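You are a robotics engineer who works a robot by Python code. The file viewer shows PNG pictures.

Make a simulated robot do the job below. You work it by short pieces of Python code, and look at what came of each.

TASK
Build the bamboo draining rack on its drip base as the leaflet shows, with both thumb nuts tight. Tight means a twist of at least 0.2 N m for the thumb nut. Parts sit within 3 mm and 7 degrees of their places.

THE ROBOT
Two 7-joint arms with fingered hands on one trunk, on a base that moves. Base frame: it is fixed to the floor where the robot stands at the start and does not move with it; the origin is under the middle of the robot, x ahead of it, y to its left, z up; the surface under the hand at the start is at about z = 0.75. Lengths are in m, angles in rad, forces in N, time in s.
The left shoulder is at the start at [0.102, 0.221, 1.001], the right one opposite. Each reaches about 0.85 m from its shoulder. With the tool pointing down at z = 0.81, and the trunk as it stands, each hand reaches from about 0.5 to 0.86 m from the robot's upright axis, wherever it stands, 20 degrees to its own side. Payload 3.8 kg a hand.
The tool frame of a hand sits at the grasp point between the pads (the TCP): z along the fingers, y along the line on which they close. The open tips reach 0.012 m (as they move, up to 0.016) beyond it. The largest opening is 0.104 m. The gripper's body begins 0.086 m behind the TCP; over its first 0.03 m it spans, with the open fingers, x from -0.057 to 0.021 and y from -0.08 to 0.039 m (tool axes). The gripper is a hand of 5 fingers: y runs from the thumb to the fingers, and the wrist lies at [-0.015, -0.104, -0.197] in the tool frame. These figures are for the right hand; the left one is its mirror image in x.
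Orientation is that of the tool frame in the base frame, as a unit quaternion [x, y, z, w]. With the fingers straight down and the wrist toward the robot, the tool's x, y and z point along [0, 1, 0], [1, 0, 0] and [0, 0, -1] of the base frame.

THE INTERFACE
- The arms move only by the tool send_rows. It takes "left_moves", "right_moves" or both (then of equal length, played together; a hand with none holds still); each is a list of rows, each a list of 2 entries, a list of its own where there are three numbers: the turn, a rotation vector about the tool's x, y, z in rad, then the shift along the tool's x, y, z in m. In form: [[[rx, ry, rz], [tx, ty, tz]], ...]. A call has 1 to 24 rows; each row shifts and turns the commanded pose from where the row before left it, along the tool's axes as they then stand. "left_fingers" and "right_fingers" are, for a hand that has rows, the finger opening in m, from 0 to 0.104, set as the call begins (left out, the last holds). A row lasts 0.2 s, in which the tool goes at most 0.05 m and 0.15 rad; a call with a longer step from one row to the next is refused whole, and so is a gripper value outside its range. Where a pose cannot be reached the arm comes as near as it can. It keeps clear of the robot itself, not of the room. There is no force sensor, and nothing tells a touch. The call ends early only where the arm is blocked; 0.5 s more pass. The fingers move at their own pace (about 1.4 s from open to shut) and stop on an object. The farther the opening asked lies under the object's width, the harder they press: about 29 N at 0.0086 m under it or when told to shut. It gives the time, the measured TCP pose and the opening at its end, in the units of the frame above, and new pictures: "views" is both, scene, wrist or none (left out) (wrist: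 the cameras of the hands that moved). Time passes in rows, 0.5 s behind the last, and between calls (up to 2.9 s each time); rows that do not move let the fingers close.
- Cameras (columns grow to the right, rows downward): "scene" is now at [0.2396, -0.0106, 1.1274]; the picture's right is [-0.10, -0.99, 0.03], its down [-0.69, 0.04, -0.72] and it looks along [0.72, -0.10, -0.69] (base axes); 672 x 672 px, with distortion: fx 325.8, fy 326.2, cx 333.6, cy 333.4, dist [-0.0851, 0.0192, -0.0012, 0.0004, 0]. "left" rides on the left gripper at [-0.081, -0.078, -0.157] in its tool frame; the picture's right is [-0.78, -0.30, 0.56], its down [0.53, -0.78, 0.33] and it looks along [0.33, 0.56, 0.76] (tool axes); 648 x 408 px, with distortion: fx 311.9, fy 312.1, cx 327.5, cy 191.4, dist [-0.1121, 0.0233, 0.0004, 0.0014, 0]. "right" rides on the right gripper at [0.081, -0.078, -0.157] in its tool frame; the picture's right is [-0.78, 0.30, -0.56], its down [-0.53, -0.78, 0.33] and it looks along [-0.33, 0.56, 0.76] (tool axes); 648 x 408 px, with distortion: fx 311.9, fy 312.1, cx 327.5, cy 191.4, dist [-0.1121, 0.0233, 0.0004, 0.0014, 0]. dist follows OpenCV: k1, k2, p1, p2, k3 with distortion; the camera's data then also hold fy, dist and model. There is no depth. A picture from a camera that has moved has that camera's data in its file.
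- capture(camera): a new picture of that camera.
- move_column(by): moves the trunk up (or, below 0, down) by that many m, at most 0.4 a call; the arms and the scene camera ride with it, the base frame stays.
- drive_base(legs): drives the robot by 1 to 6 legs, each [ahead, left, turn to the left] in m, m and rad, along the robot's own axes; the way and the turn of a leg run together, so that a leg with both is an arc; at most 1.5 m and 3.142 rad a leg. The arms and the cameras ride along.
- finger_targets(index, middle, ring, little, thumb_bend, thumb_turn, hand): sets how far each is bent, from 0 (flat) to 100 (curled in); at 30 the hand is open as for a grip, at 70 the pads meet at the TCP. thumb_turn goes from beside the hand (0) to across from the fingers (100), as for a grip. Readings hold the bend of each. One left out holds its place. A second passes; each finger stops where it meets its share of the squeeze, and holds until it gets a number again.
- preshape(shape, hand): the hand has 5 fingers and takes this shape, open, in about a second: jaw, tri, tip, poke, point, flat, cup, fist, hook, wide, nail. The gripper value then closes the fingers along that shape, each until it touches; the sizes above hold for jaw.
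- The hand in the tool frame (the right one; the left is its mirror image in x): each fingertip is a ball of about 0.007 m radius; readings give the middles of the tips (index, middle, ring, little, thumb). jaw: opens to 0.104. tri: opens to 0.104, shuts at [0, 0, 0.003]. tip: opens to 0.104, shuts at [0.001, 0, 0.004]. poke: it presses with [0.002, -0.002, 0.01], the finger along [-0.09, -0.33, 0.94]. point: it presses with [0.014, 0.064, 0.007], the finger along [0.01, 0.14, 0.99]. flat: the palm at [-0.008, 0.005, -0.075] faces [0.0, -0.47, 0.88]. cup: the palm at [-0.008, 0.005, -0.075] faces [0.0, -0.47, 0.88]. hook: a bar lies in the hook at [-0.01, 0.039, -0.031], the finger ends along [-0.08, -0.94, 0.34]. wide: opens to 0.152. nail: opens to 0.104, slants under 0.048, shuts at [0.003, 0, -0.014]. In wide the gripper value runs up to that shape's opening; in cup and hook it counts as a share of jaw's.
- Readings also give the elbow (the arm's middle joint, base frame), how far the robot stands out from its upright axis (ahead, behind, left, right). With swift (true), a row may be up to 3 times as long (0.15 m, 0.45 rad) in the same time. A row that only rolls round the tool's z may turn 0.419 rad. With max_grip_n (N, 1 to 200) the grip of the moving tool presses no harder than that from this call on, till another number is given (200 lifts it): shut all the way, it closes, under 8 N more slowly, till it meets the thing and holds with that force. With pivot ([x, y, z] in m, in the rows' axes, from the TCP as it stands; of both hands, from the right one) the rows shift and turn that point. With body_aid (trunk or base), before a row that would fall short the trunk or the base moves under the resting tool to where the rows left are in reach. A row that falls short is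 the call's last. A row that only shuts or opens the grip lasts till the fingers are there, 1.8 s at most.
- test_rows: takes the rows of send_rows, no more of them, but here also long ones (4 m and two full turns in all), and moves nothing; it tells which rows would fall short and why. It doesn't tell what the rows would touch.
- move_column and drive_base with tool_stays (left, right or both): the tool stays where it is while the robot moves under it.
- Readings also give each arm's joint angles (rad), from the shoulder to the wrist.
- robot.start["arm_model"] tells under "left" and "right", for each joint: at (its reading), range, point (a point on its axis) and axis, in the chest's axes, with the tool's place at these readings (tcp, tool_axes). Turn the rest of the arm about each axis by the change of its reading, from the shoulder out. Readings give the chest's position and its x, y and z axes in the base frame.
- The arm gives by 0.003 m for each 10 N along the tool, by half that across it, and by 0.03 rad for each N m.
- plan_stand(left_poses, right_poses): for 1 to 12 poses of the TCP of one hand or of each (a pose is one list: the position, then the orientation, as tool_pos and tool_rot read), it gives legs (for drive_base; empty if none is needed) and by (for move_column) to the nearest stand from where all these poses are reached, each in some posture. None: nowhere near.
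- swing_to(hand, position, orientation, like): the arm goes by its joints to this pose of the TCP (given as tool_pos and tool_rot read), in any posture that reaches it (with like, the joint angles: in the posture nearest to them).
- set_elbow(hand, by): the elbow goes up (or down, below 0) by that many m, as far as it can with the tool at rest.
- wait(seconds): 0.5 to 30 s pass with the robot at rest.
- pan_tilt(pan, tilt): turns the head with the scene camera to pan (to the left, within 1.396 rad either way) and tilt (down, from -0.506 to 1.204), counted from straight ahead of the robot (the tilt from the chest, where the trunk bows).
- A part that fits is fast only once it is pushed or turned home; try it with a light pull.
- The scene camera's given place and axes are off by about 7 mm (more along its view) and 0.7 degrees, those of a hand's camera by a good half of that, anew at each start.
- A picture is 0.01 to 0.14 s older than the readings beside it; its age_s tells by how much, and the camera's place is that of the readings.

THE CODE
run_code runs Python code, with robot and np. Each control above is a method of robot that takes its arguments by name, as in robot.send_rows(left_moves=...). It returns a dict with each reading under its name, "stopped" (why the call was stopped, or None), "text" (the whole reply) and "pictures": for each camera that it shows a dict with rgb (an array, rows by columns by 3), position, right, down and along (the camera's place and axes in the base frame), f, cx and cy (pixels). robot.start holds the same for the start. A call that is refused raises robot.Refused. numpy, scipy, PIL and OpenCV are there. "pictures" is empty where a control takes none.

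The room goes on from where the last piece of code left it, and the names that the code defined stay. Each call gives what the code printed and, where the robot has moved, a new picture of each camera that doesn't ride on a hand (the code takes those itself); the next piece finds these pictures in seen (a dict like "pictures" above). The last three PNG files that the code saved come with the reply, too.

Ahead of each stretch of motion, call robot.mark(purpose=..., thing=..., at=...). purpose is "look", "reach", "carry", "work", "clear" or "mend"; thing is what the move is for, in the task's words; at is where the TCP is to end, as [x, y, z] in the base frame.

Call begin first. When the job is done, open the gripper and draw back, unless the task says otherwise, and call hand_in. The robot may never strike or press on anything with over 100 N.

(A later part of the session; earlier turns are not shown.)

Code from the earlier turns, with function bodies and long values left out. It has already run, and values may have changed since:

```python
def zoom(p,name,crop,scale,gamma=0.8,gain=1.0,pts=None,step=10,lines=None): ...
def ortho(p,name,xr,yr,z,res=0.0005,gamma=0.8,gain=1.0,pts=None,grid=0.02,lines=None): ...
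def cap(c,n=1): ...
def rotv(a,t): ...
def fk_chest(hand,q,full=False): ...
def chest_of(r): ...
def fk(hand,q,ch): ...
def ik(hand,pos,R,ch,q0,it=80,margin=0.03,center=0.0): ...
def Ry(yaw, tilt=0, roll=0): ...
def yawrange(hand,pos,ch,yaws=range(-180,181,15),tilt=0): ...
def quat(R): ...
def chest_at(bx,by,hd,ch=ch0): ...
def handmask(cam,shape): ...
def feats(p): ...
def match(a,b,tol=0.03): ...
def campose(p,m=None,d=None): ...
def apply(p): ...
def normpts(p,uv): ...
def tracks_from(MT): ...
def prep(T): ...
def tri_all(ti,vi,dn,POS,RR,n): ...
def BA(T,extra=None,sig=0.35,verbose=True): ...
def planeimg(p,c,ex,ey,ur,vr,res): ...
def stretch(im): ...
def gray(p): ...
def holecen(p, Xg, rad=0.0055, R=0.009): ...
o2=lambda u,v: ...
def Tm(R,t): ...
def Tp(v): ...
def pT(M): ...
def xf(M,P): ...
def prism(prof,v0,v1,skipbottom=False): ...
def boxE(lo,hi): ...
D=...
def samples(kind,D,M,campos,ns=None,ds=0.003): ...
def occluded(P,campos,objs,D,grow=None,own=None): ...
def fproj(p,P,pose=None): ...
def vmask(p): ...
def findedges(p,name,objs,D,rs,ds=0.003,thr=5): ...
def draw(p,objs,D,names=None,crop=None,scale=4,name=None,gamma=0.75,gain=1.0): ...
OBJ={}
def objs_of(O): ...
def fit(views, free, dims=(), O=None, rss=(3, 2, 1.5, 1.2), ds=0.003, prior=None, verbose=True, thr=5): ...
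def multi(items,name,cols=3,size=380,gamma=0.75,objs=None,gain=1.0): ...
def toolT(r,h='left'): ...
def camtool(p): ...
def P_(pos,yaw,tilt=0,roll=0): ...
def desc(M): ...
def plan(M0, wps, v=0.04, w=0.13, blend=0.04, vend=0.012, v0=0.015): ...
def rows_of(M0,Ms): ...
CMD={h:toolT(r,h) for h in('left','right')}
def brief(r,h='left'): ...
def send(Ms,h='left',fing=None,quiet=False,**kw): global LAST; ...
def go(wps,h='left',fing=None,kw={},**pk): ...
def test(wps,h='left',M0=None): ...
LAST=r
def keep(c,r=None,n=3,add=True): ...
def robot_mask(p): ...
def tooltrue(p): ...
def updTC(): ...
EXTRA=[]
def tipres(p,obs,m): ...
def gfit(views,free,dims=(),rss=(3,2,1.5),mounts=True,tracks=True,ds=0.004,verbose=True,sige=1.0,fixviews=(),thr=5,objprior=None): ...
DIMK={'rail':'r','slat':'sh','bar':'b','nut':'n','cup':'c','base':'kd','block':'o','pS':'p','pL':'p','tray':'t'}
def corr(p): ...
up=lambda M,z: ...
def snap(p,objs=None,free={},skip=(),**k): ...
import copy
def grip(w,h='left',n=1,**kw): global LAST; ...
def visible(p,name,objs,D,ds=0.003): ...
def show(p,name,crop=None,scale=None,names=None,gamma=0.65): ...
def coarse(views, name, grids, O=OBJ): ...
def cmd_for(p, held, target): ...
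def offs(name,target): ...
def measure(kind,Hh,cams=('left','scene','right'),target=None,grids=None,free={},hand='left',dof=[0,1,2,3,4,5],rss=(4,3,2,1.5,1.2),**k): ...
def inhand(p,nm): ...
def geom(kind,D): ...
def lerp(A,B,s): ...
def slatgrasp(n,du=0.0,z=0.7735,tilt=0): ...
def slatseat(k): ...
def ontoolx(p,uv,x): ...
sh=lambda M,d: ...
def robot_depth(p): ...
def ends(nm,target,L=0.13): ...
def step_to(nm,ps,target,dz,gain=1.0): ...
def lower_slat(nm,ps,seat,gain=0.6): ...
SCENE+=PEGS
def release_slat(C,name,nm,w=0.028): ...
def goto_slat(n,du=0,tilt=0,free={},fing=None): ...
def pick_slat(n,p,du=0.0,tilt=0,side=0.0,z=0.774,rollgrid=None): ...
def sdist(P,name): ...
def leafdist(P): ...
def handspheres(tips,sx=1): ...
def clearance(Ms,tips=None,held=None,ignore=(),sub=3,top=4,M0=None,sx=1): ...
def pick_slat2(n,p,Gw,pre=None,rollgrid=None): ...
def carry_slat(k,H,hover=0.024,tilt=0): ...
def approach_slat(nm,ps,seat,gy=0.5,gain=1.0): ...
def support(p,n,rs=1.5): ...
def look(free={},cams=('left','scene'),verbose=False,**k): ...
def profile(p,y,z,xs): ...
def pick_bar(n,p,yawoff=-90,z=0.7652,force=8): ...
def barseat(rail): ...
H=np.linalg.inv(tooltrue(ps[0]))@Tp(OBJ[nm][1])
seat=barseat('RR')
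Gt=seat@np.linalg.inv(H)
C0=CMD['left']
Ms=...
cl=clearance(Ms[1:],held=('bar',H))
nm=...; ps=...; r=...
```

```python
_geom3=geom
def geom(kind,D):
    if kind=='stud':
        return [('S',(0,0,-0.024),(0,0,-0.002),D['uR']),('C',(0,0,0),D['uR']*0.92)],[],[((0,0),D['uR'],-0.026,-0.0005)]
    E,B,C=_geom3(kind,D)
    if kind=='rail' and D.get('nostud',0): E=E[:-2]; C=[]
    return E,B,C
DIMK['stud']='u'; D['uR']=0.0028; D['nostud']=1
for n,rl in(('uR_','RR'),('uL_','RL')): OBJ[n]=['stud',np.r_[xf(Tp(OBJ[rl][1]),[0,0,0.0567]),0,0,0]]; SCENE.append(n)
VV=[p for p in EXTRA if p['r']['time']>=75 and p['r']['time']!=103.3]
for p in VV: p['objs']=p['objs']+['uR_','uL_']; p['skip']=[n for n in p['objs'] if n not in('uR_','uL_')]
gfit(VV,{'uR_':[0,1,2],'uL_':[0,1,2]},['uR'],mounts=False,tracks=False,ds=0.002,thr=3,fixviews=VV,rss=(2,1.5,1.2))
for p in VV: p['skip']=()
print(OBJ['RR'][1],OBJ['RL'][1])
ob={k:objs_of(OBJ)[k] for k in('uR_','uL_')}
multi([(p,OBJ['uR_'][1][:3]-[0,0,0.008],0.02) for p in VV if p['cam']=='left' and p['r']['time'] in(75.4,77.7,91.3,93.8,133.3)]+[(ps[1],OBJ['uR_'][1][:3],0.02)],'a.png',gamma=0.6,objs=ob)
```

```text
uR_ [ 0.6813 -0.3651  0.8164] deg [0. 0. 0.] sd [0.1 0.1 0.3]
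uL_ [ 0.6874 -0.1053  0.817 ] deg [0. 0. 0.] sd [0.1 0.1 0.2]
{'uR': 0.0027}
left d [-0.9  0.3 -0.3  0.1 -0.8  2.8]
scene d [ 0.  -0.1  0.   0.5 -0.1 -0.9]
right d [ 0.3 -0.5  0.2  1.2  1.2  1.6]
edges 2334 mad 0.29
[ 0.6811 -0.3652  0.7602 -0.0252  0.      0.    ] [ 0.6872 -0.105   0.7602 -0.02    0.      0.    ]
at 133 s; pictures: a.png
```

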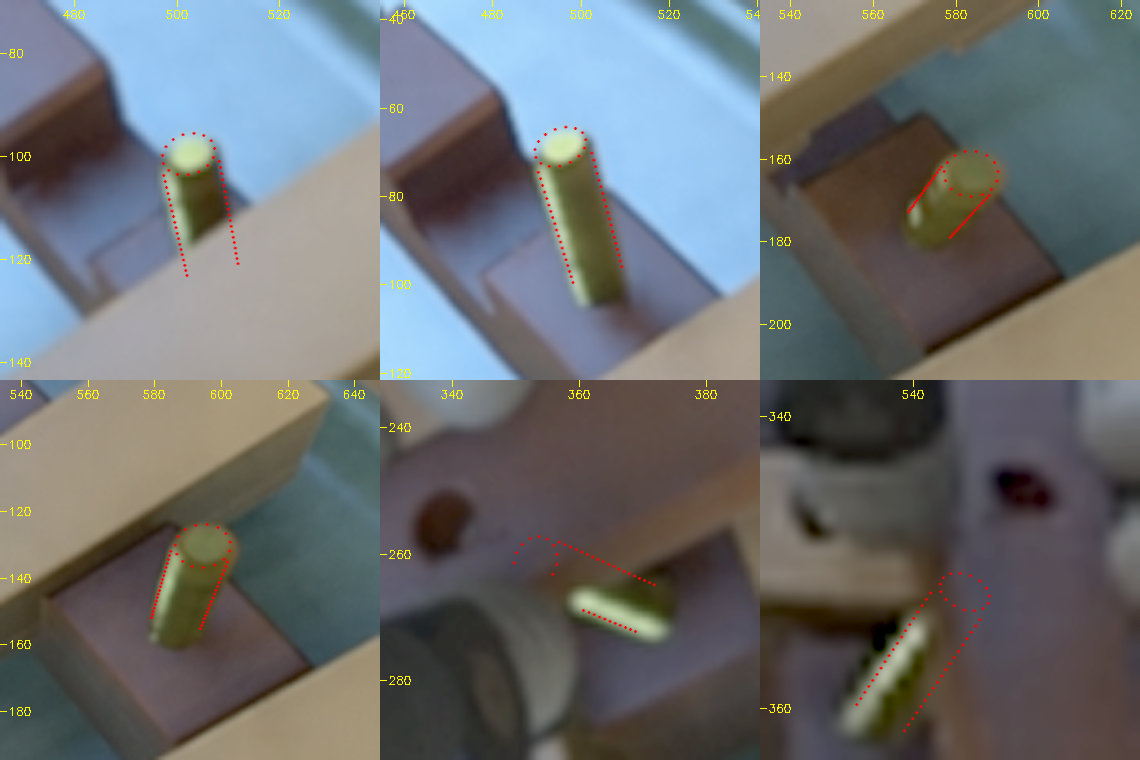

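```python
def meas_bar(H,seat,grids=None,cams=('left','scene','right')):
    nm,ps=measure('bar',H,cams=cams,target=seat,grids=grids,verbose=False,objprior=[0.002]*3+[0.03]*3,rss=(3,2,1.5,1.2)); print('  support',support(ps[0],nm)); return nm,ps
seat=barseat('RR'); seat[:2,3]=OBJ['uR_'][1][:2]
C,H=step_to(nm,ps,seat,0.0235,0.9)
r=go(C,v=0.004,w=0.02,vend=0.002,v0=0.003)
nm,ps=meas_bar(H,seat)
```

```text
["left joints allow a turn about the tool's z of: [1.047, -2.618]"]
t 134.0 stopped None | p [ 0.6814 -0.3681  0.8306] yaw -89.99 pitch -4.24 roll -0.34 | dev mm [ 0.9 -0.2  0.1] rot mrad [ 4.6 -1.3  1.2] | w 0.0112 elbow [0.582, 0.0592, 1.0202] q [1.367, 0.326, -1.337, 1.361, 1.443, -0.913, -0.365]
  tool true p [ 0.6813 -0.3679  0.8314] yaw -90.15 pitch -4.35 roll -0.16 | in hand [   0.7   -3.9   11.7    2.2   -0.3 -175.7]
  off (u,v,w) mm [ 0.67  0.33 23.22] yaw,pitch,roll deg [-0.92  0.29 -0.03]
  support (0.69, 162)
at 134 s; pictures: scene
```

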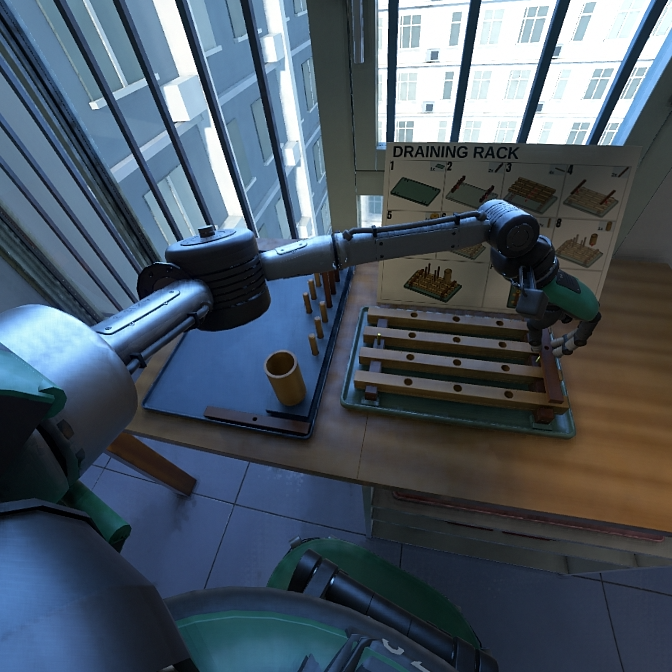

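```python
C,H=step_to(nm,ps,seat,0,1.0)
r=send([up(C,z) for z in(0.022,0.0205,0.0185,0.016,0.0135)]); print(r['left_fingertips'])
nm,ps=meas_bar(H,seat,grids={2:np.arange(0,.0081,.002),4:np.radians(np.arange(-4,4.1,2)),5:np.radians([-8,0,8])})
show(ps[0],'a.png',crop=(280,160,520,320))
```

```text
["left joints allow a turn about the tool's z of: [1.047, -2.618]"]
t 135.3 stopped None | p [ 0.6793 -0.369   0.8226] yaw -89.30 pitch -4.35 roll -0.37 | dev mm [-0.5 -0.8  1.9] rot mrad [ 2.2  4.2 -3. ] | w 0.0109 elbow [0.58, 0.0598, 1.0219] q [1.374, 0.328, -1.37, 1.365, 1.438, -0.88, -0.339]
[[-0.0091, 0.011, 0.0045], [0.0093, 0.0117, 0.0049], [0.0255, -0.0049, -0.0647], [0.0375, -0.0063, -0.0702], [0.0, -0.0173, 0.0031]]
  tool true p [ 0.6796 -0.369   0.8218] yaw -89.30 pitch -4.40 roll -0.15 | in hand [  1.   -4.3   9.7   2.1   1.3 177.4]
  off (u,v,w) mm [-0.84 -0.31 15.6 ] yaw,pitch,roll deg [ 0.12 -1.31 -7.02]
  support (0.54, 166)
at 135 s; pictures: scene, a.png
```

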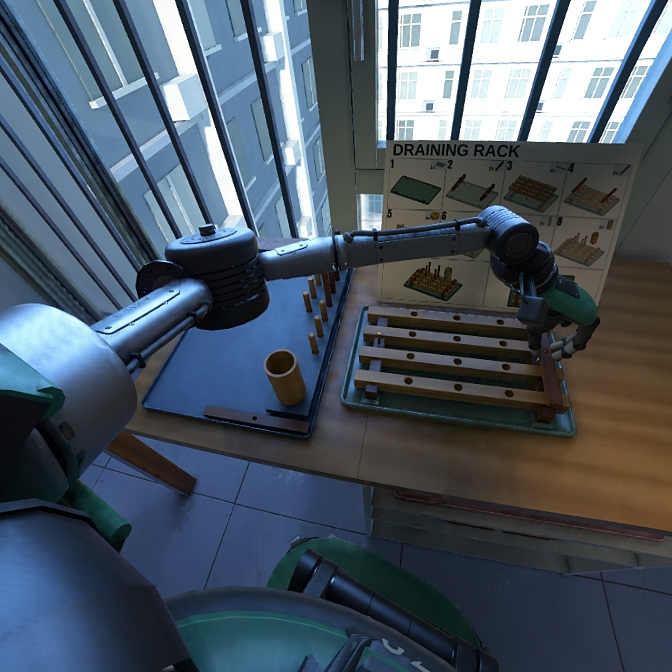

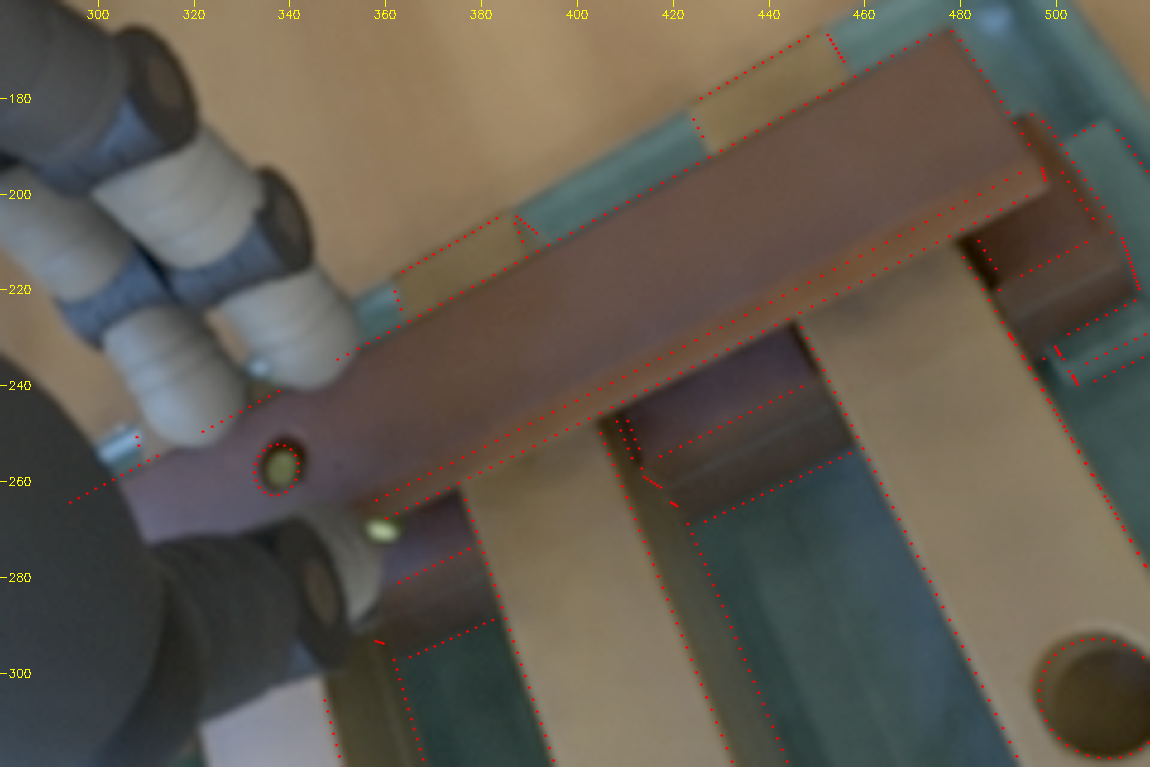

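```python
C=sh(C,[0.0005,0.0002,0])
r=send([up(C,z) for z in(0.0105,0.007,0.0035,0.0005,-0.0015)]); print(r['left_fingertips'])
nm,ps=meas_bar(H,seat,grids={2:np.arange(-0.002,.0061,.002),4:np.radians(np.arange(-2,2.1,1))})
show(ps[0],'a.png',crop=(280,160,520,320)); show(ps[1],'b.png',crop=(490,290,610,440))
```

```text
["left joints allow a turn about the tool's z of: [0.873, -2.618]"]
t 136.8 stopped None | p [ 0.6816 -0.3689  0.8076] yaw -89.08 pitch -4.47 roll -0.15 | dev mm [ 1.3 -0.9  1.9] rot mrad [0.3 0.4 1.2] | w 0.0112 elbow [0.5763, 0.0571, 1.0159] q [1.351, 0.323, -1.372, 1.346, 1.433, -0.86, -0.361]
[[-0.0091, 0.011, 0.0045], [0.0093, 0.0117, 0.0049], [0.0255, -0.0049, -0.0647], [0.0375, -0.0063, -0.0702], [0.0, -0.0173, 0.0031]]
  tool true p [ 0.6808 -0.3689  0.8086] yaw -89.33 pitch -4.52 roll 0.02 | in hand [   1.    -4.4    9.9    2.6    0.6 -175.3]
  off (u,v,w) mm [ 0.48 -0.1   2.22] yaw,pitch,roll deg [-0.42 -0.87  0.22]
  support (0.86, 151)
at 137 s; pictures: scene, a.png, b.png
```

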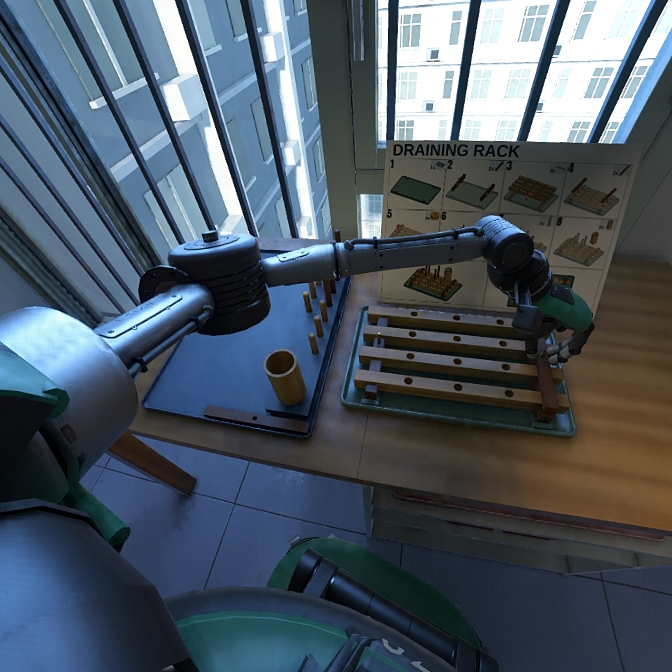

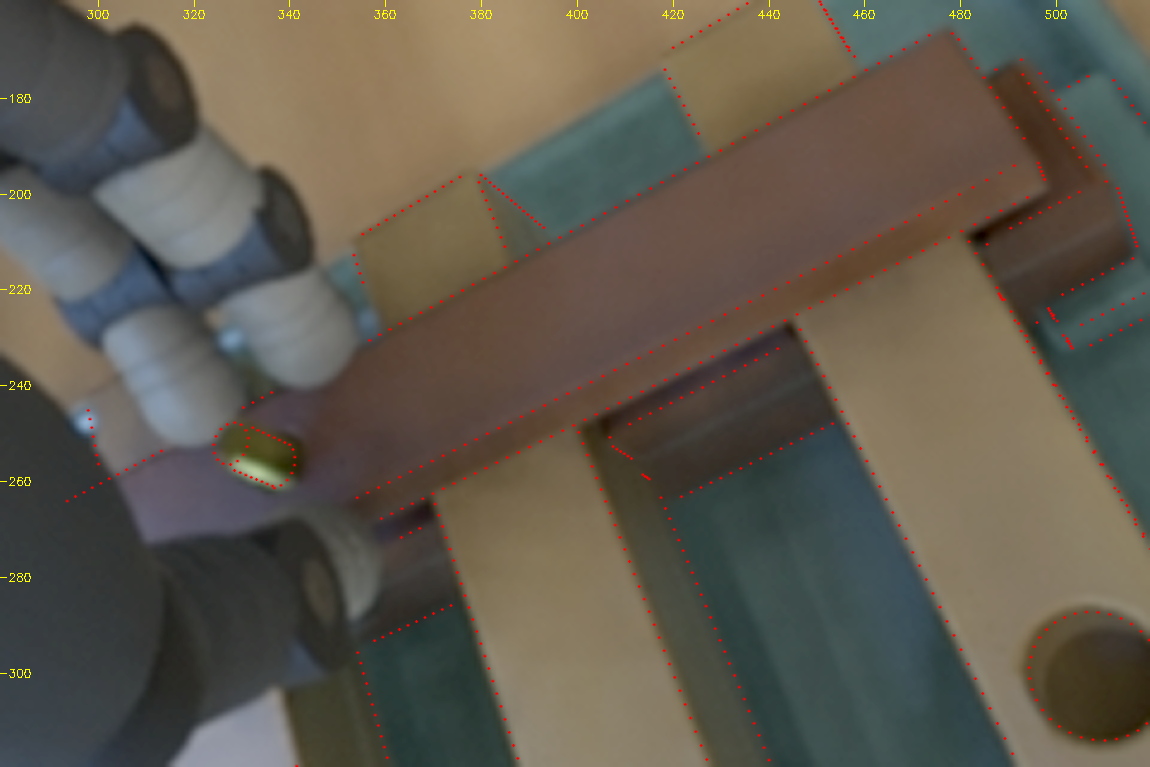

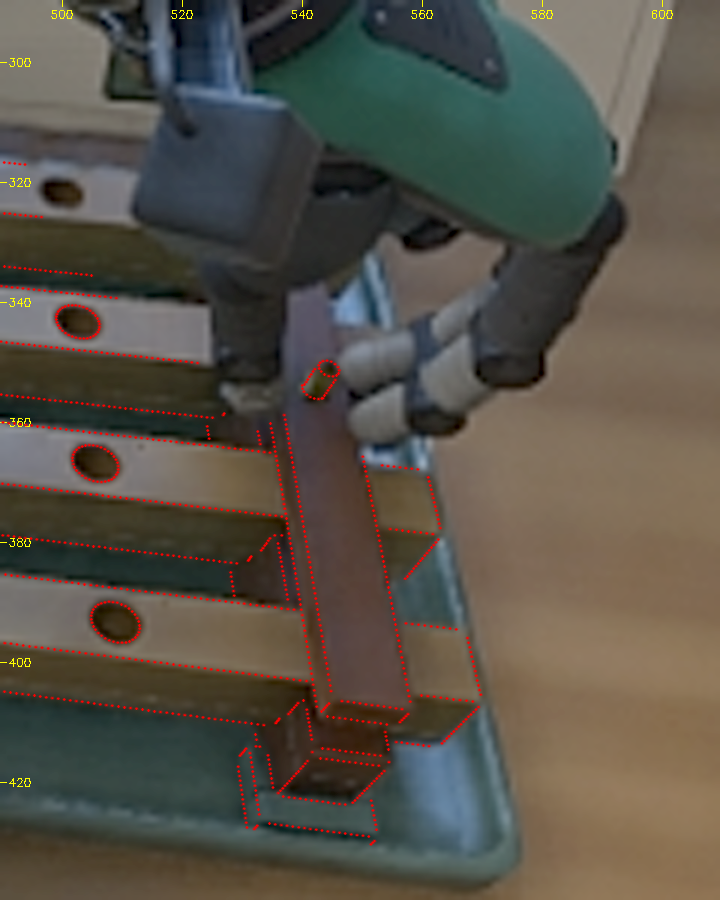

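```python
r=send([up(C,-0.003),up(C,-0.004)],quiet=True)
robot.mark(purpose='clear',thing='clamp bar',at=up(C,0.06)[:3,3].tolist())
r=grip(0.027)
OBJ['BR']=['bar',pT(seat)]; SCENE.append('BR')
b=OBJ['c2'][1]; y2=np.degrees(b[3])-270; print(y2)
pc=xf(Tp(b),[0.047,0.0015,0]); Gp=P_((pc[0]+0.0208,pc[1],0.7742),y2); print(desc(Gp))
C0=CMD['left']
W=[up(C0,0.06),P_((0.67,-0.2,0.905),-100),P_((0.63,0.06,0.915),-140),P_((0.565,0.135,0.89),-175),up(Gp,0.06),up(Gp,0.018)]
Ms=plan(C0,W,blend=0.03,v0=0.008,vend=0.005); cl=clearance(Ms[2:]+[Gp],top=5); t=robot.test_rows(left_moves=rows_of(C0,W))['text']; print(t.split('\n')[0])
if 'every row' in t:
    robot.mark(purpose='reach',thing='second clamp bar',at=Gp[:3,3].tolist())
    r=send(Ms); print(r['left_fingertips'])
    ps=look({'c2':[0,1,3],'BR':[0,1,2,3,4]},cams=('left','scene','right')); offs('BR',barseat('RR'))
    show(ps[0],'a.png'); show(ps[2],'c.png',crop=(60,110,190,270))
```

```text
["left joints allow a turn about the tool's z of: [0.873, -2.618]"]
t 139.0 stopped None | p [ 0.6805 -0.3681  0.804 ] yaw -89.19 pitch -4.24 roll -0.26 | dev mm [ 0.2 -0.1  0.8] rot mrad [ 4.3  2.3 -0.9] | w 0.0279 elbow [0.5764, 0.0583, 1.0136] q [1.344, 0.321, -1.375, 1.342, 1.431, -0.857, -0.367]
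[[-0.0101, 0.0198, 0.0046], [0.0094, 0.0204, 0.0044], [0.0253, -0.006, -0.0574], [0.0371, -0.0085, -0.0653], [-0.0002, -0.0215, 0.0027]]
-180.59719692252006
p [0.5495 0.1256 0.7742] yaw 179.40 pitch 0.00 roll 0.00
  clearance mm [(-0.3, 'c2', 'f0', 1.0), (29.9, 'cup', 'palm', 1.0), (42.0, 'uR_', 'f1', 0.0), (46.7, 'block', 'f1', 1.0), (53.0, 'BR', 'f0', 0.0)]
every row is in reach
["left joints allow a turn about the tool's z of: [1.047, -2.443]"]
t 144.0 stopped None | p [0.5508 0.1259 0.7911] yaw 179.68 pitch 0.16 roll -0.00 | dev mm [ 1.3  0.3 -1.1] rot mrad [-0.  -2.8  4.8] | w 0.0278 elbow [0.4326, 0.3344, 1.0903] q [0.977, 1.463, -1.171, 2.035, 1.82, -1.714, -2.299]
[[-0.0101, 0.0198, 0.0046], [0.0094, 0.0204, 0.0044], [0.0247, -0.0068, -0.0562], [0.0364, -0.0081, -0.0623], [-0.0002, -0.0215, 0.0027]]
  tool true p [0.5505 0.1267 0.7918] yaw 179.55 pitch 0.11 roll 0.04
   c2 [0.5297 0.0785 0.7544] [89.71  0.    0.  ] support [(0.8, 163), (0.75, 295), (0, 0)]
   BR [ 0.6812 -0.3648  0.7975] [-1.74 -0.01  0.  ] support [(0, 0), (0.98, 319), (0.87, 319)]
  off (u,v,w) mm [0.07 0.43 1.35] yaw,pitch,roll deg [-0.3  -0.01  0.  ]
at 144 s; pictures: scene, a.png, c.png
```

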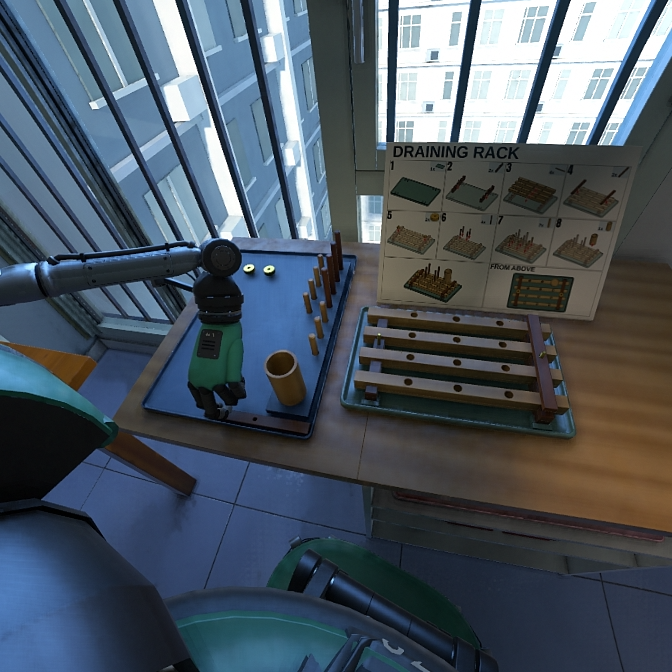

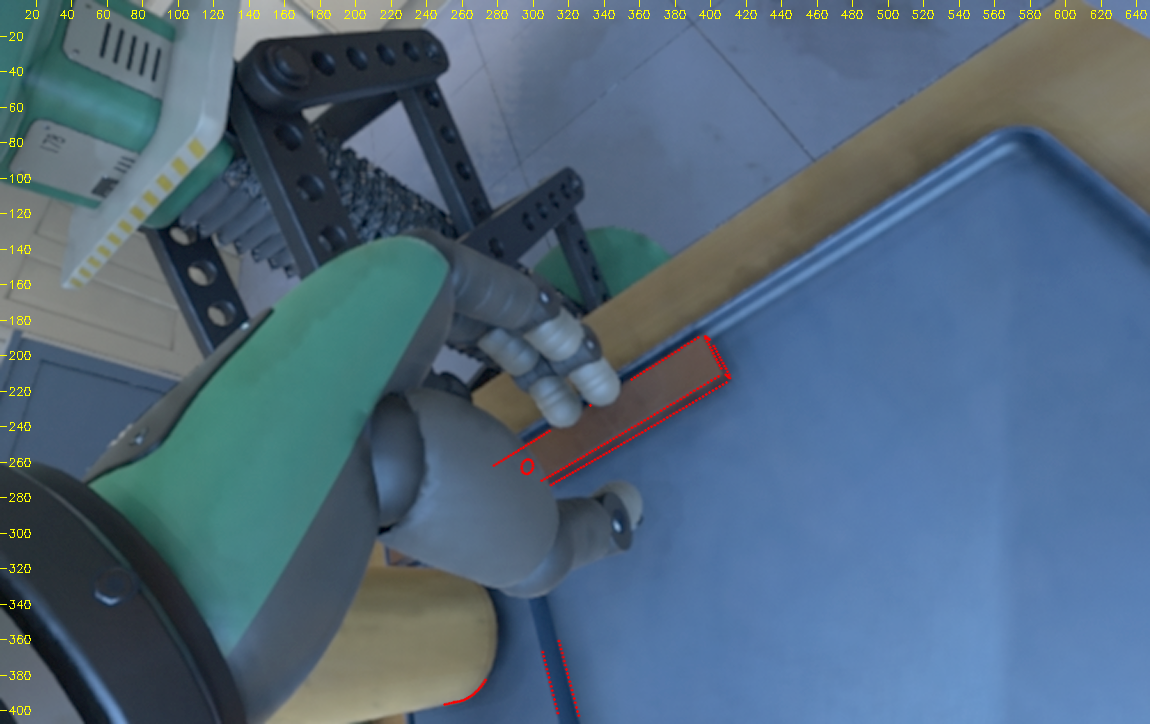

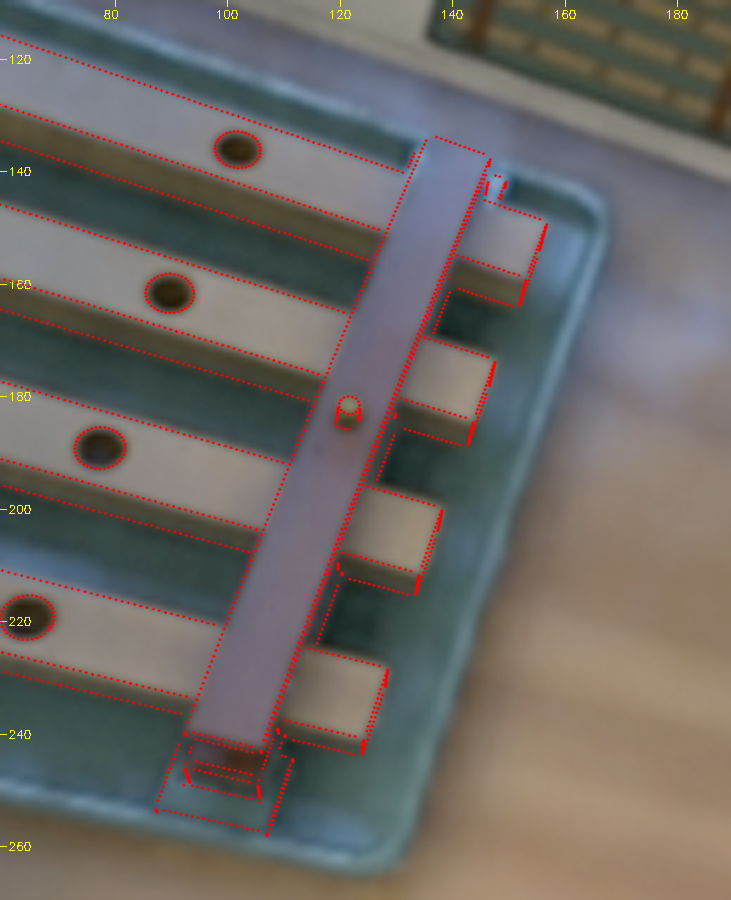

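```python
b=OBJ['c2'][1]; pc=xf(Tp(b),[0.047,0.0015,0]); Gp=corr(ps[0])(P_((pc[0]+0.0201,pc[1],0.7718),np.degrees(b[3])-270))
robot.mark(purpose='work',thing='second clamp bar',at=sh(Gp,[0.026,0.1,0])[:3,3].tolist())
Ms=plan(CMD['left'],[Gp],v=0.012,vend=0.003,v0=0.006)+plan(Gp,[sh(Gp,[0.0035,0.06,0])],v=0.014,v0=0.003,vend=0.008)
r=send(Ms); print(r['left_fingertips'])
def relocate(n,grids,guess=(0,0,0),dof=[0,1,3],cams=('left','scene')):
    ps=[keep(c,add=False) for c in cams]; OBJ[n+'_%d'%len(OBJ)]=copy.deepcopy(OBJ[n]); OBJ[n][1][:3]+=guess
    for p in ps: p['objs']=list(SCENE)
    coarse(ps,n,grids); return look({n:dof},cams)
ps=relocate('c2',{0:np.arange(-.004,.0041,.001),1:np.arange(-.03,.0101,.002),3:np.radians(np.arange(-5,5.1,1))},(0.002,0.055,0))
show(ps[0],'a.png',crop=(260,60,648,400)); show(ps[1],'b.png',crop=(140,300,330,450))
```

```text
["left joints allow a turn about the tool's z of: [0.873, -2.967]"]
t 146.1 stopped None | p [0.5517 0.183  0.7746] yaw 179.84 pitch 0.08 roll 0.08 | dev mm [ 0.6 -1.4  2.4] rot mrad [-2.2 -3.2  4.8] | w 0.0275 elbow [0.4123, 0.343, 1.1075] q [0.915, 1.567, -1.19, 1.96, 1.799, -1.669, -2.487]
[[-0.0101, 0.0198, 0.0046], [0.0094, 0.0204, 0.0044], [0.0247, -0.0068, -0.0562], [0.0364, -0.0081, -0.0623], [-0.0002, -0.0215, 0.0027]]
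  tool true p [0.5515 0.1829 0.774 ] yaw 179.72 pitch -0.06 roll 0.03
   c2 [0.5344 0.1338 0.7544] [90.62  0.    0.  ] support [(0.73, 143), (0.91, 234)]
at 146 s; pictures: scene, a.png, b.png
```

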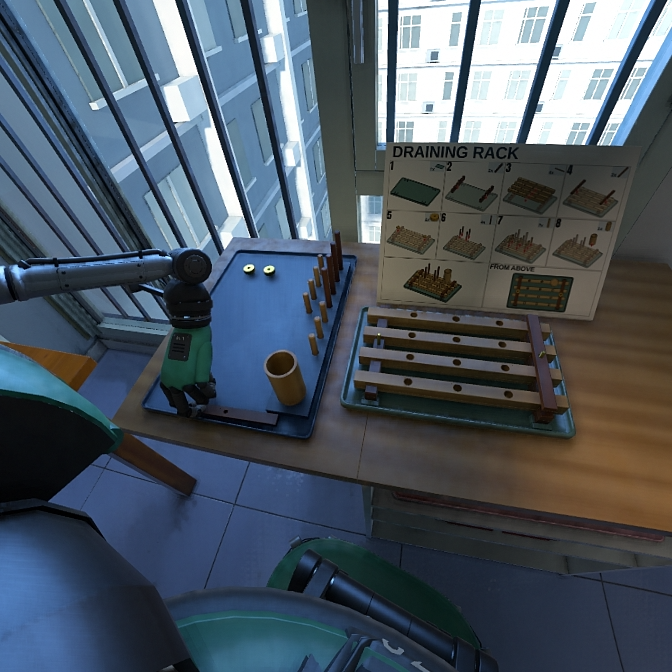

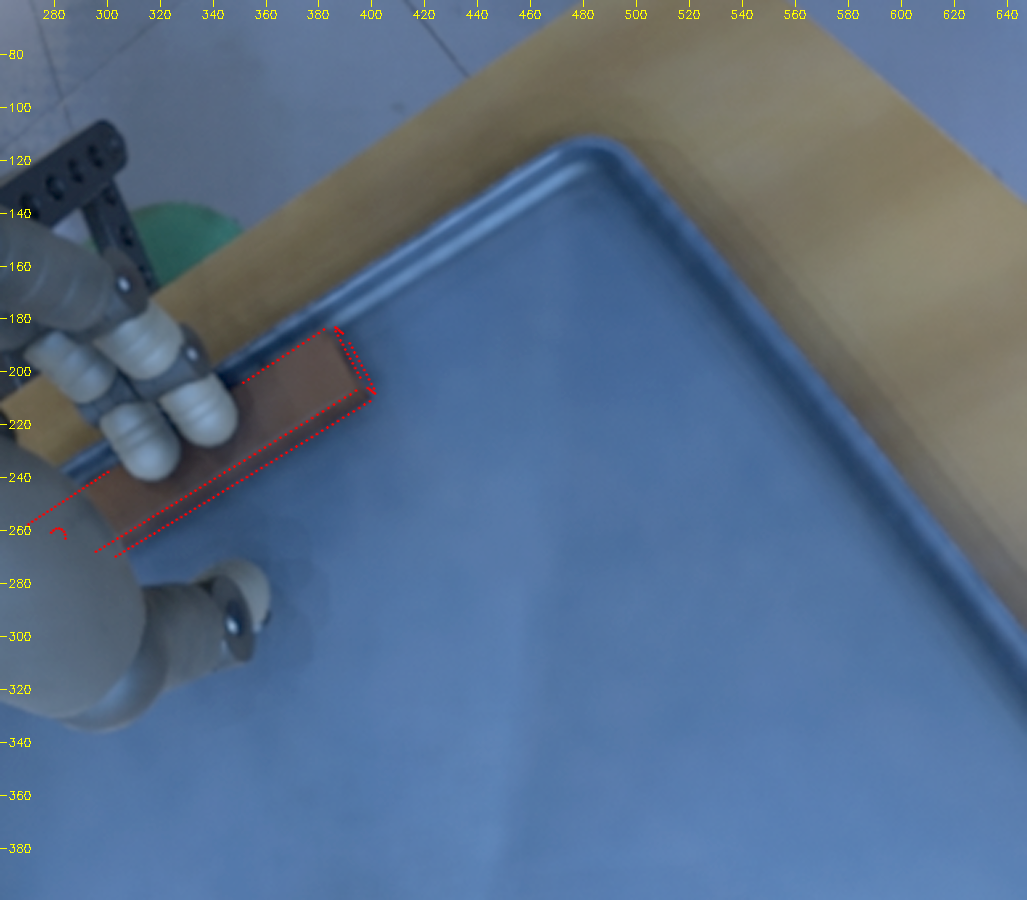

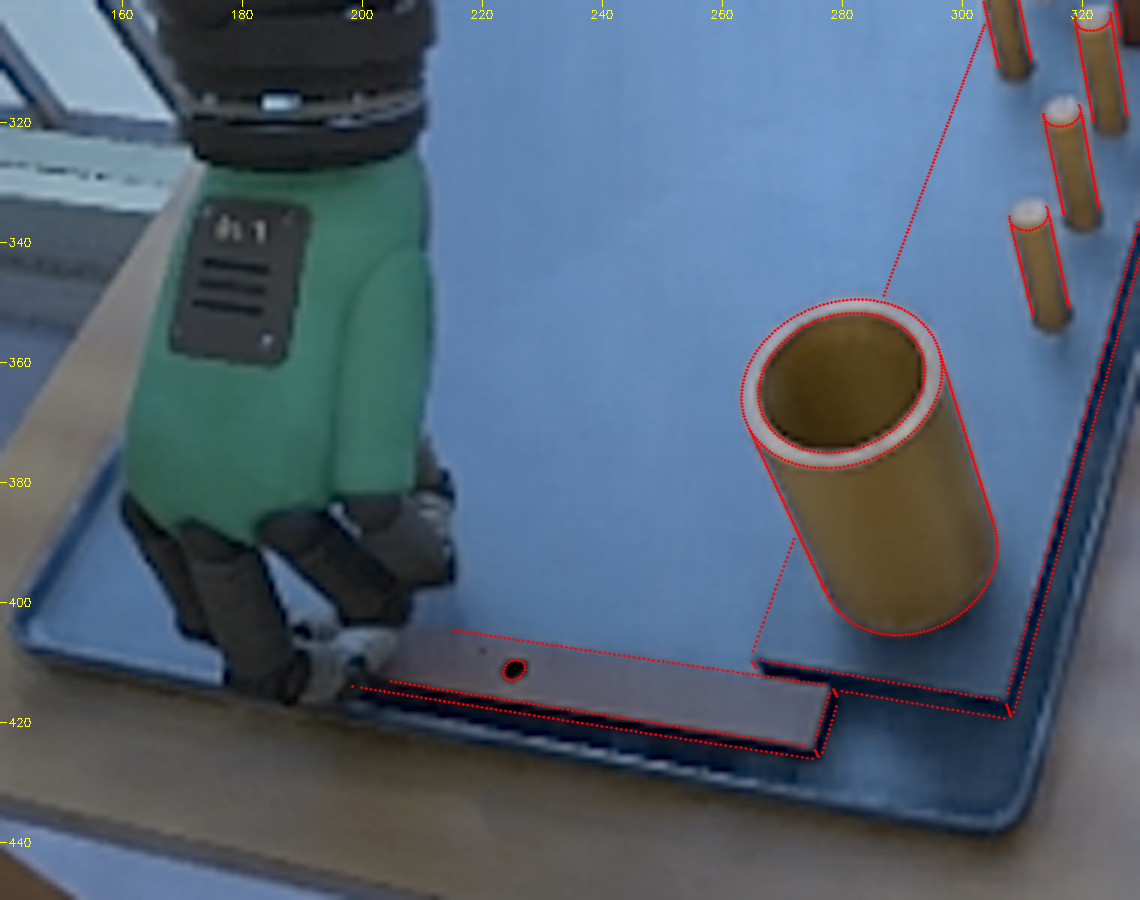

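```python
C0=CMD['left']; E1=sh(C0,[0.021,0.036,0])
Ms=plan(C0,[sh(C0,[0.0,0.031,0]),E1],v=0.012,v0=0.006,vend=0.003,blend=0.004)
Ms+=[up(E1,0.002),up(E1,0.007)]+plan(up(E1,0.007),[sh(E1,[-0.008,-0.025,0.012]),sh(E1,[-0.0185,-0.05,0.008])],v=0.02,v0=0.008,vend=0.005,blend=0.01)
r=send(Ms); print(r['left_fingertips'])
ps=relocate('c2',{0:np.arange(-.008,.0061,.001),1:np.arange(-.008,.0061,.002),3:np.radians(np.arange(-12,8.1,1))},(0.019,0.035,0))
show(ps[0],'a.png',crop=(260,60,648,400)); show(ps[1],'b.png',crop=(140,300,330,450))
```

```text
["left joints allow a turn about the tool's z of: [0.873, -2.793]"]
t 149.4 stopped None | p [0.5523 0.1706 0.7813] yaw 179.68 pitch 0.08 roll 0.08 | dev mm [-1.3  0.2  1.1] rot mrad [-2.2 -3.2  2. ] | w 0.0272 elbow [0.4161, 0.343, 1.1065] q [0.906, 1.546, -1.154, 1.977, 1.806, -1.688, -2.445]
[[-0.0089, 0.0212, 0.0038], [0.0094, 0.0204, 0.0044], [0.0247, -0.0068, -0.0562], [0.0364, -0.0081, -0.0623], [-0.0002, -0.0215, 0.0027]]
  tool true p [0.5538 0.1722 0.7806] yaw 179.62 pitch -0.10 roll 0.01
   c2 [0.5509 0.1688 0.7544] [88.07  0.    0.  ] support [(0.96, 189), (0.92, 155)]
at 149 s; pictures: scene, a.png, b.png
```

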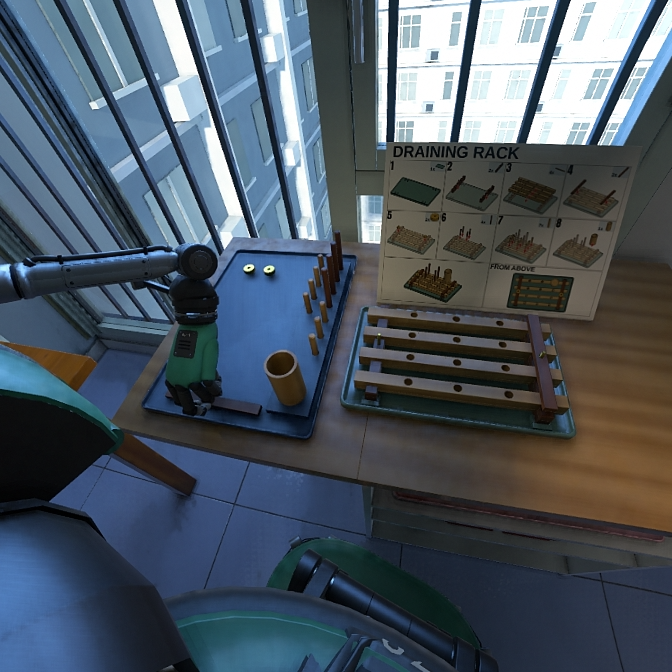

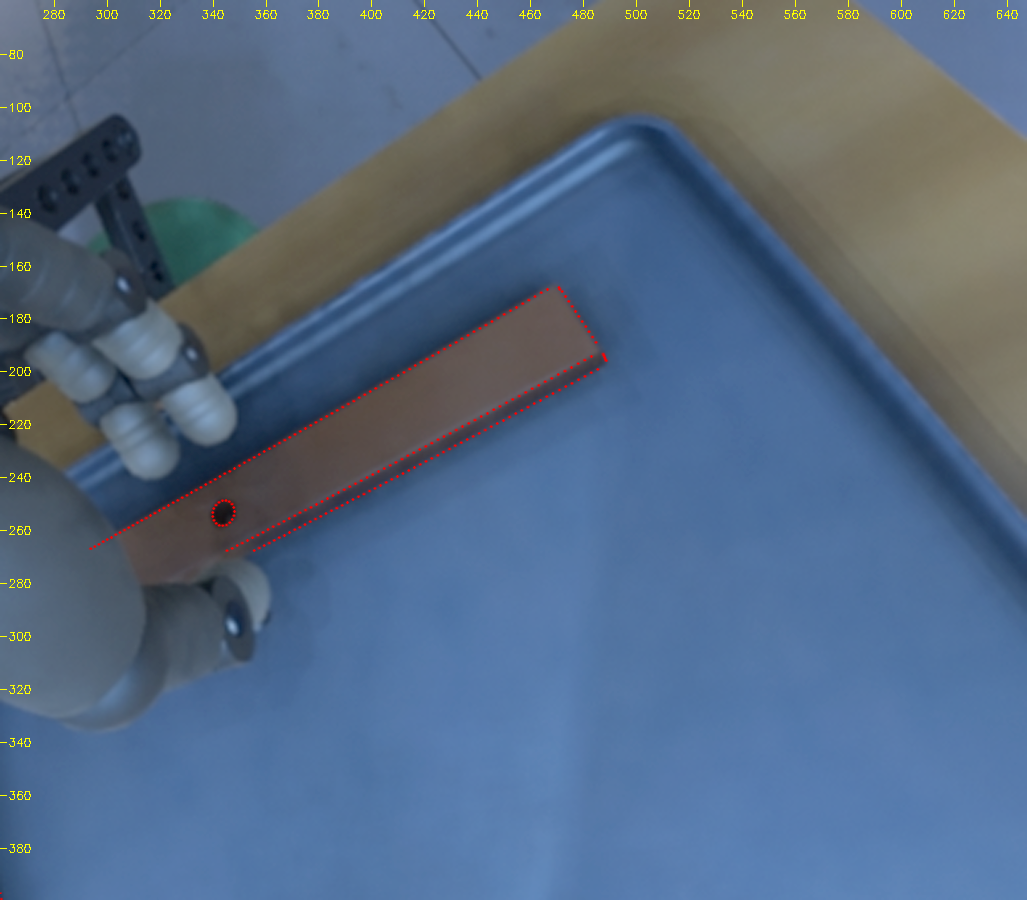

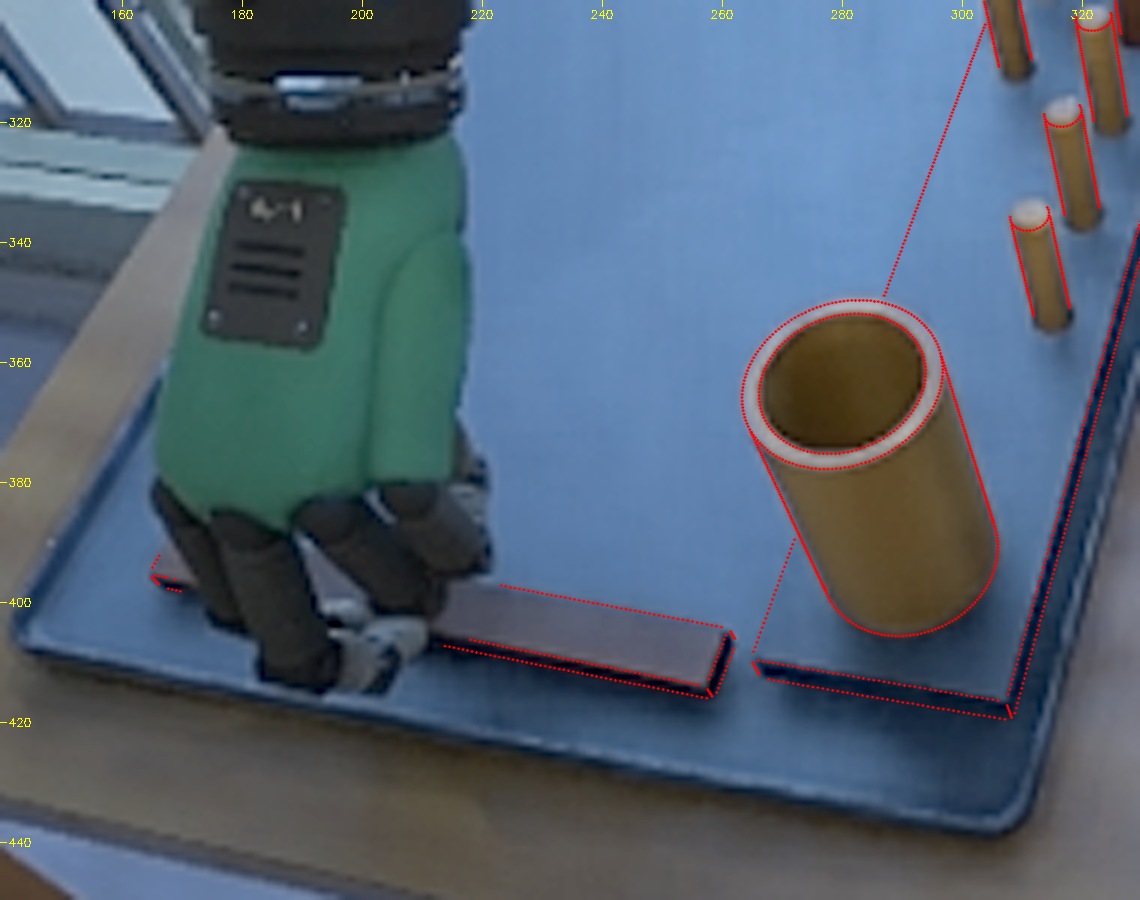

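```python
robot.mark(purpose='reach',thing='second clamp bar',at=[0.551,0.169,0.766])
nm,ps,H=pick_bar('c2',ps[0],yawoff=-270,z=0.7645)
seat=barseat('RL')@Tp([0,0,0,np.pi]); seat[:2,3]=OBJ['uL_'][1][:2]; Gt=seat@np.linalg.inv(H); print(desc(Gt))
if LAST['left_grip_width']>0.008:
    robot.mark(purpose='carry',thing='second clamp bar',at=Gt[:3,3].tolist()); C0=CMD['left']
    r=send([up(C0,0.003),up(C0,0.007),up(C0,0.012),up(C0,0.015)]); print(r['left_fingertips'])
    nm,ps=measure('bar',H,cams=('left','scene'),grids={2:np.arange(-.004,.0021,.001),3:np.radians(np.arange(-3,3.1,1)),4:np.radians(np.arange(-4,4.1,1)),5:np.radians([-10,-5,0,5,10])},verbose=False,objprior=[0.003]*3+[0.05]*3)
    print(OBJ[nm][1],support(ps[0],nm))
show(ps[0],'a.png',crop=(280,130,540,320))
```

```text
clearance mm [(4.3, 'c2', 'f1', 0.0), (66.8, 'cup', 'palm', 0.0)]
["left joints allow a turn about the tool's z of: [0.873, -2.967]"]
t 150.5 stopped None | p [0.5512 0.1673 0.7666] yaw 177.89 pitch -1.46 roll 0.03 | dev mm [0.5 0.3 2.4] rot mrad [-1.8 -9.6 -1.9] | w 0.0279 elbow [0.4266, 0.3357, 1.0911] q [0.89, 1.496, -1.164, 1.943, 1.78, -1.7, -2.461]
t 152.0 stopped None | p [0.5511 0.167  0.7667] yaw 177.73 pitch -1.78 roll 0.04 | dev mm [0.4 0.  2.5] rot mrad [-1.7 -3.9 -4.7] | w 0.0125 elbow [0.4278, 0.3397, 1.0928] q [0.89, 1.494, -1.164, 1.941, 1.782, -1.703, -2.463]
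[[-0.0084, 0.012, 0.0043], [0.0095, 0.012, 0.0052], [0.0251, -0.0069, -0.0591], [0.0359, -0.0077, -0.0645], [-0.0005, -0.0179, 0.0035]]
  tool true p [0.5521 0.168  0.7665] yaw 177.93 pitch -1.70 roll 0.06 | in hand [ -0.5  -2.9  11.6 179.5  -0.1 179.5]
  off (u,v,w) mm [-0.25 -3.79  0.38] yaw,pitch,roll deg [0.34 0.11 1.2 ]
  support (0.98, 161)
p [ 0.6879 -0.1081  0.8078] yaw -91.62 pitch -0.50 roll -0.06
["left joints allow a turn about the tool's z of: [0.873, -2.793]"]
t 153.5 stopped None | p [0.5523 0.1655 0.7797] yaw 177.81 pitch -1.95 roll 0.04 | dev mm [ 1.6 -1.5  0.5] rot mrad [-1.6 -1.1 -3.4] | w 0.0117 elbow [0.424, 0.3406, 1.0975] q [0.902, 1.51, -1.147, 1.96, 1.806, -1.731, -2.45]
[[-0.0084, 0.012, 0.0043], [0.0095, 0.012, 0.0052], [0.0252, -0.0052, -0.0647], [0.0369, -0.006, -0.0711], [-0.0005, -0.0179, 0.0035]]
  tool true p [0.5516 0.1673 0.7799] yaw 177.89 pitch -2.19 roll 0.09 | in hand [ -0.3  -3.3  11.9 179.6  -0.4 177.9]
[0.5545 0.1675 0.7679 1.5419 0.0088 0.0016] (0.82, 162)
at 153 s; pictures: scene, a.png
```

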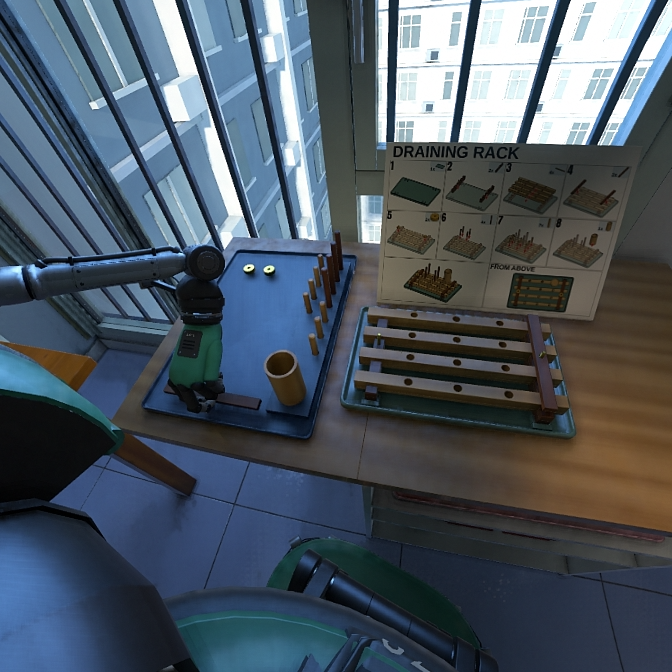

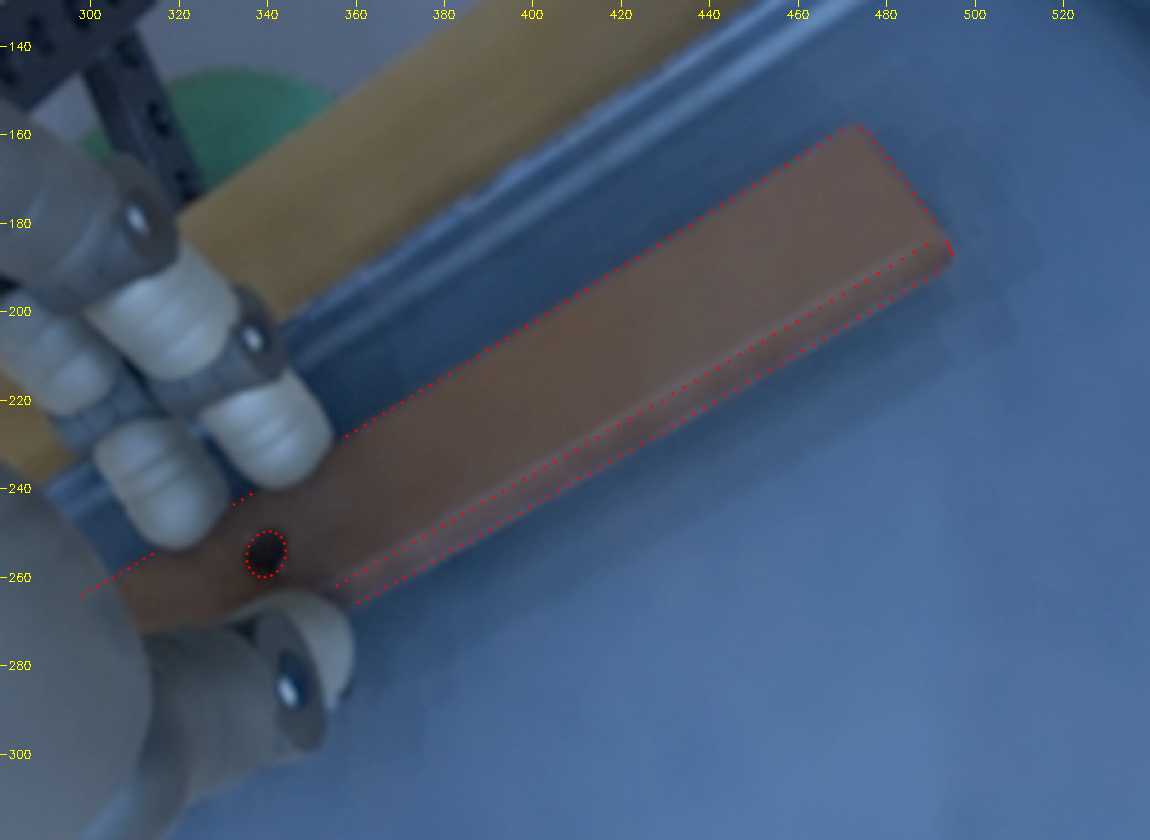

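```python
H=np.linalg.inv(tooltrue(ps[0]))@Tp(OBJ[nm][1]); Gt=seat@np.linalg.inv(H); C0=CMD['left']
W=[up(C0,0.09),P_((0.59,0.15,0.912),-160,2),P_((0.665,0.0,0.912),-108,2),Tm(Gt[:3,:3],Gt[:3,3]+[0,0.012,0.085]),up(Gt,0.027)]
Ms=plan(C0,W,v0=0.008,vend=0.004,blend=0.03,v=0.036)
cl=clearance(Ms[1:],held=('bar',H))
if cl[0][0]>3:
    r=send(Ms); print(r['left_fingertips'])
    nm,ps=meas_bar(H,seat,grids={0:[-.002,0,.002],1:[-.002,0,.002],2:np.arange(-.002,.0021,.002),3:np.radians(np.arange(-3,3.1,1)),4:np.radians(np.arange(-3,3.1,1.5))},cams=('left','scene'))
    show(ps[0],'a.png',crop=(260,100,560,340)); show(ps[1],'b.png',crop=(330,280,430,420))
```

```text
clearance mm [(9.1, 'uL_', 'held', 1.0), (21.4, 'cup', 'held', 0.09), (26.8, 'S3', 'held', 1.0), (27.2, 'S2', 'held', 1.0)]
["left joints allow a turn about the tool's z of: [2.618, -3.142]"]
t 157.9 stopped None | p [ 0.6883 -0.1076  0.8363] yaw -91.83 pitch -1.95 roll -0.31 | dev mm [0.6 0.6 1.1] rot mrad [ 2.4 -1.9 -4.2] | w 0.0099 elbow [0.5106, 0.2609, 1.0368] q [1.126, 1.063, -1.098, 1.847, 1.705, -1.03, -0.712]
[[-0.0066, 0.0048, 0.002], [0.0088, 0.0062, 0.001], [0.025, -0.0054, -0.0666], [0.0369, -0.006, -0.0711], [-0.0015, -0.0065, 0.0008]]
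  tool true p [ 0.688  -0.1081  0.8359] yaw -92.01 pitch -2.17 roll -0.38 | in hand [  3.1  -1.8   9.3 176.7   2.2 177. ]
  off (u,v,w) mm [-3.74  1.31 30.35] yaw,pitch,roll deg [ 2.34 -2.71 -0.86]
  support (0.33, 131)
at 158 s; pictures: scene, a.png, b.png
```

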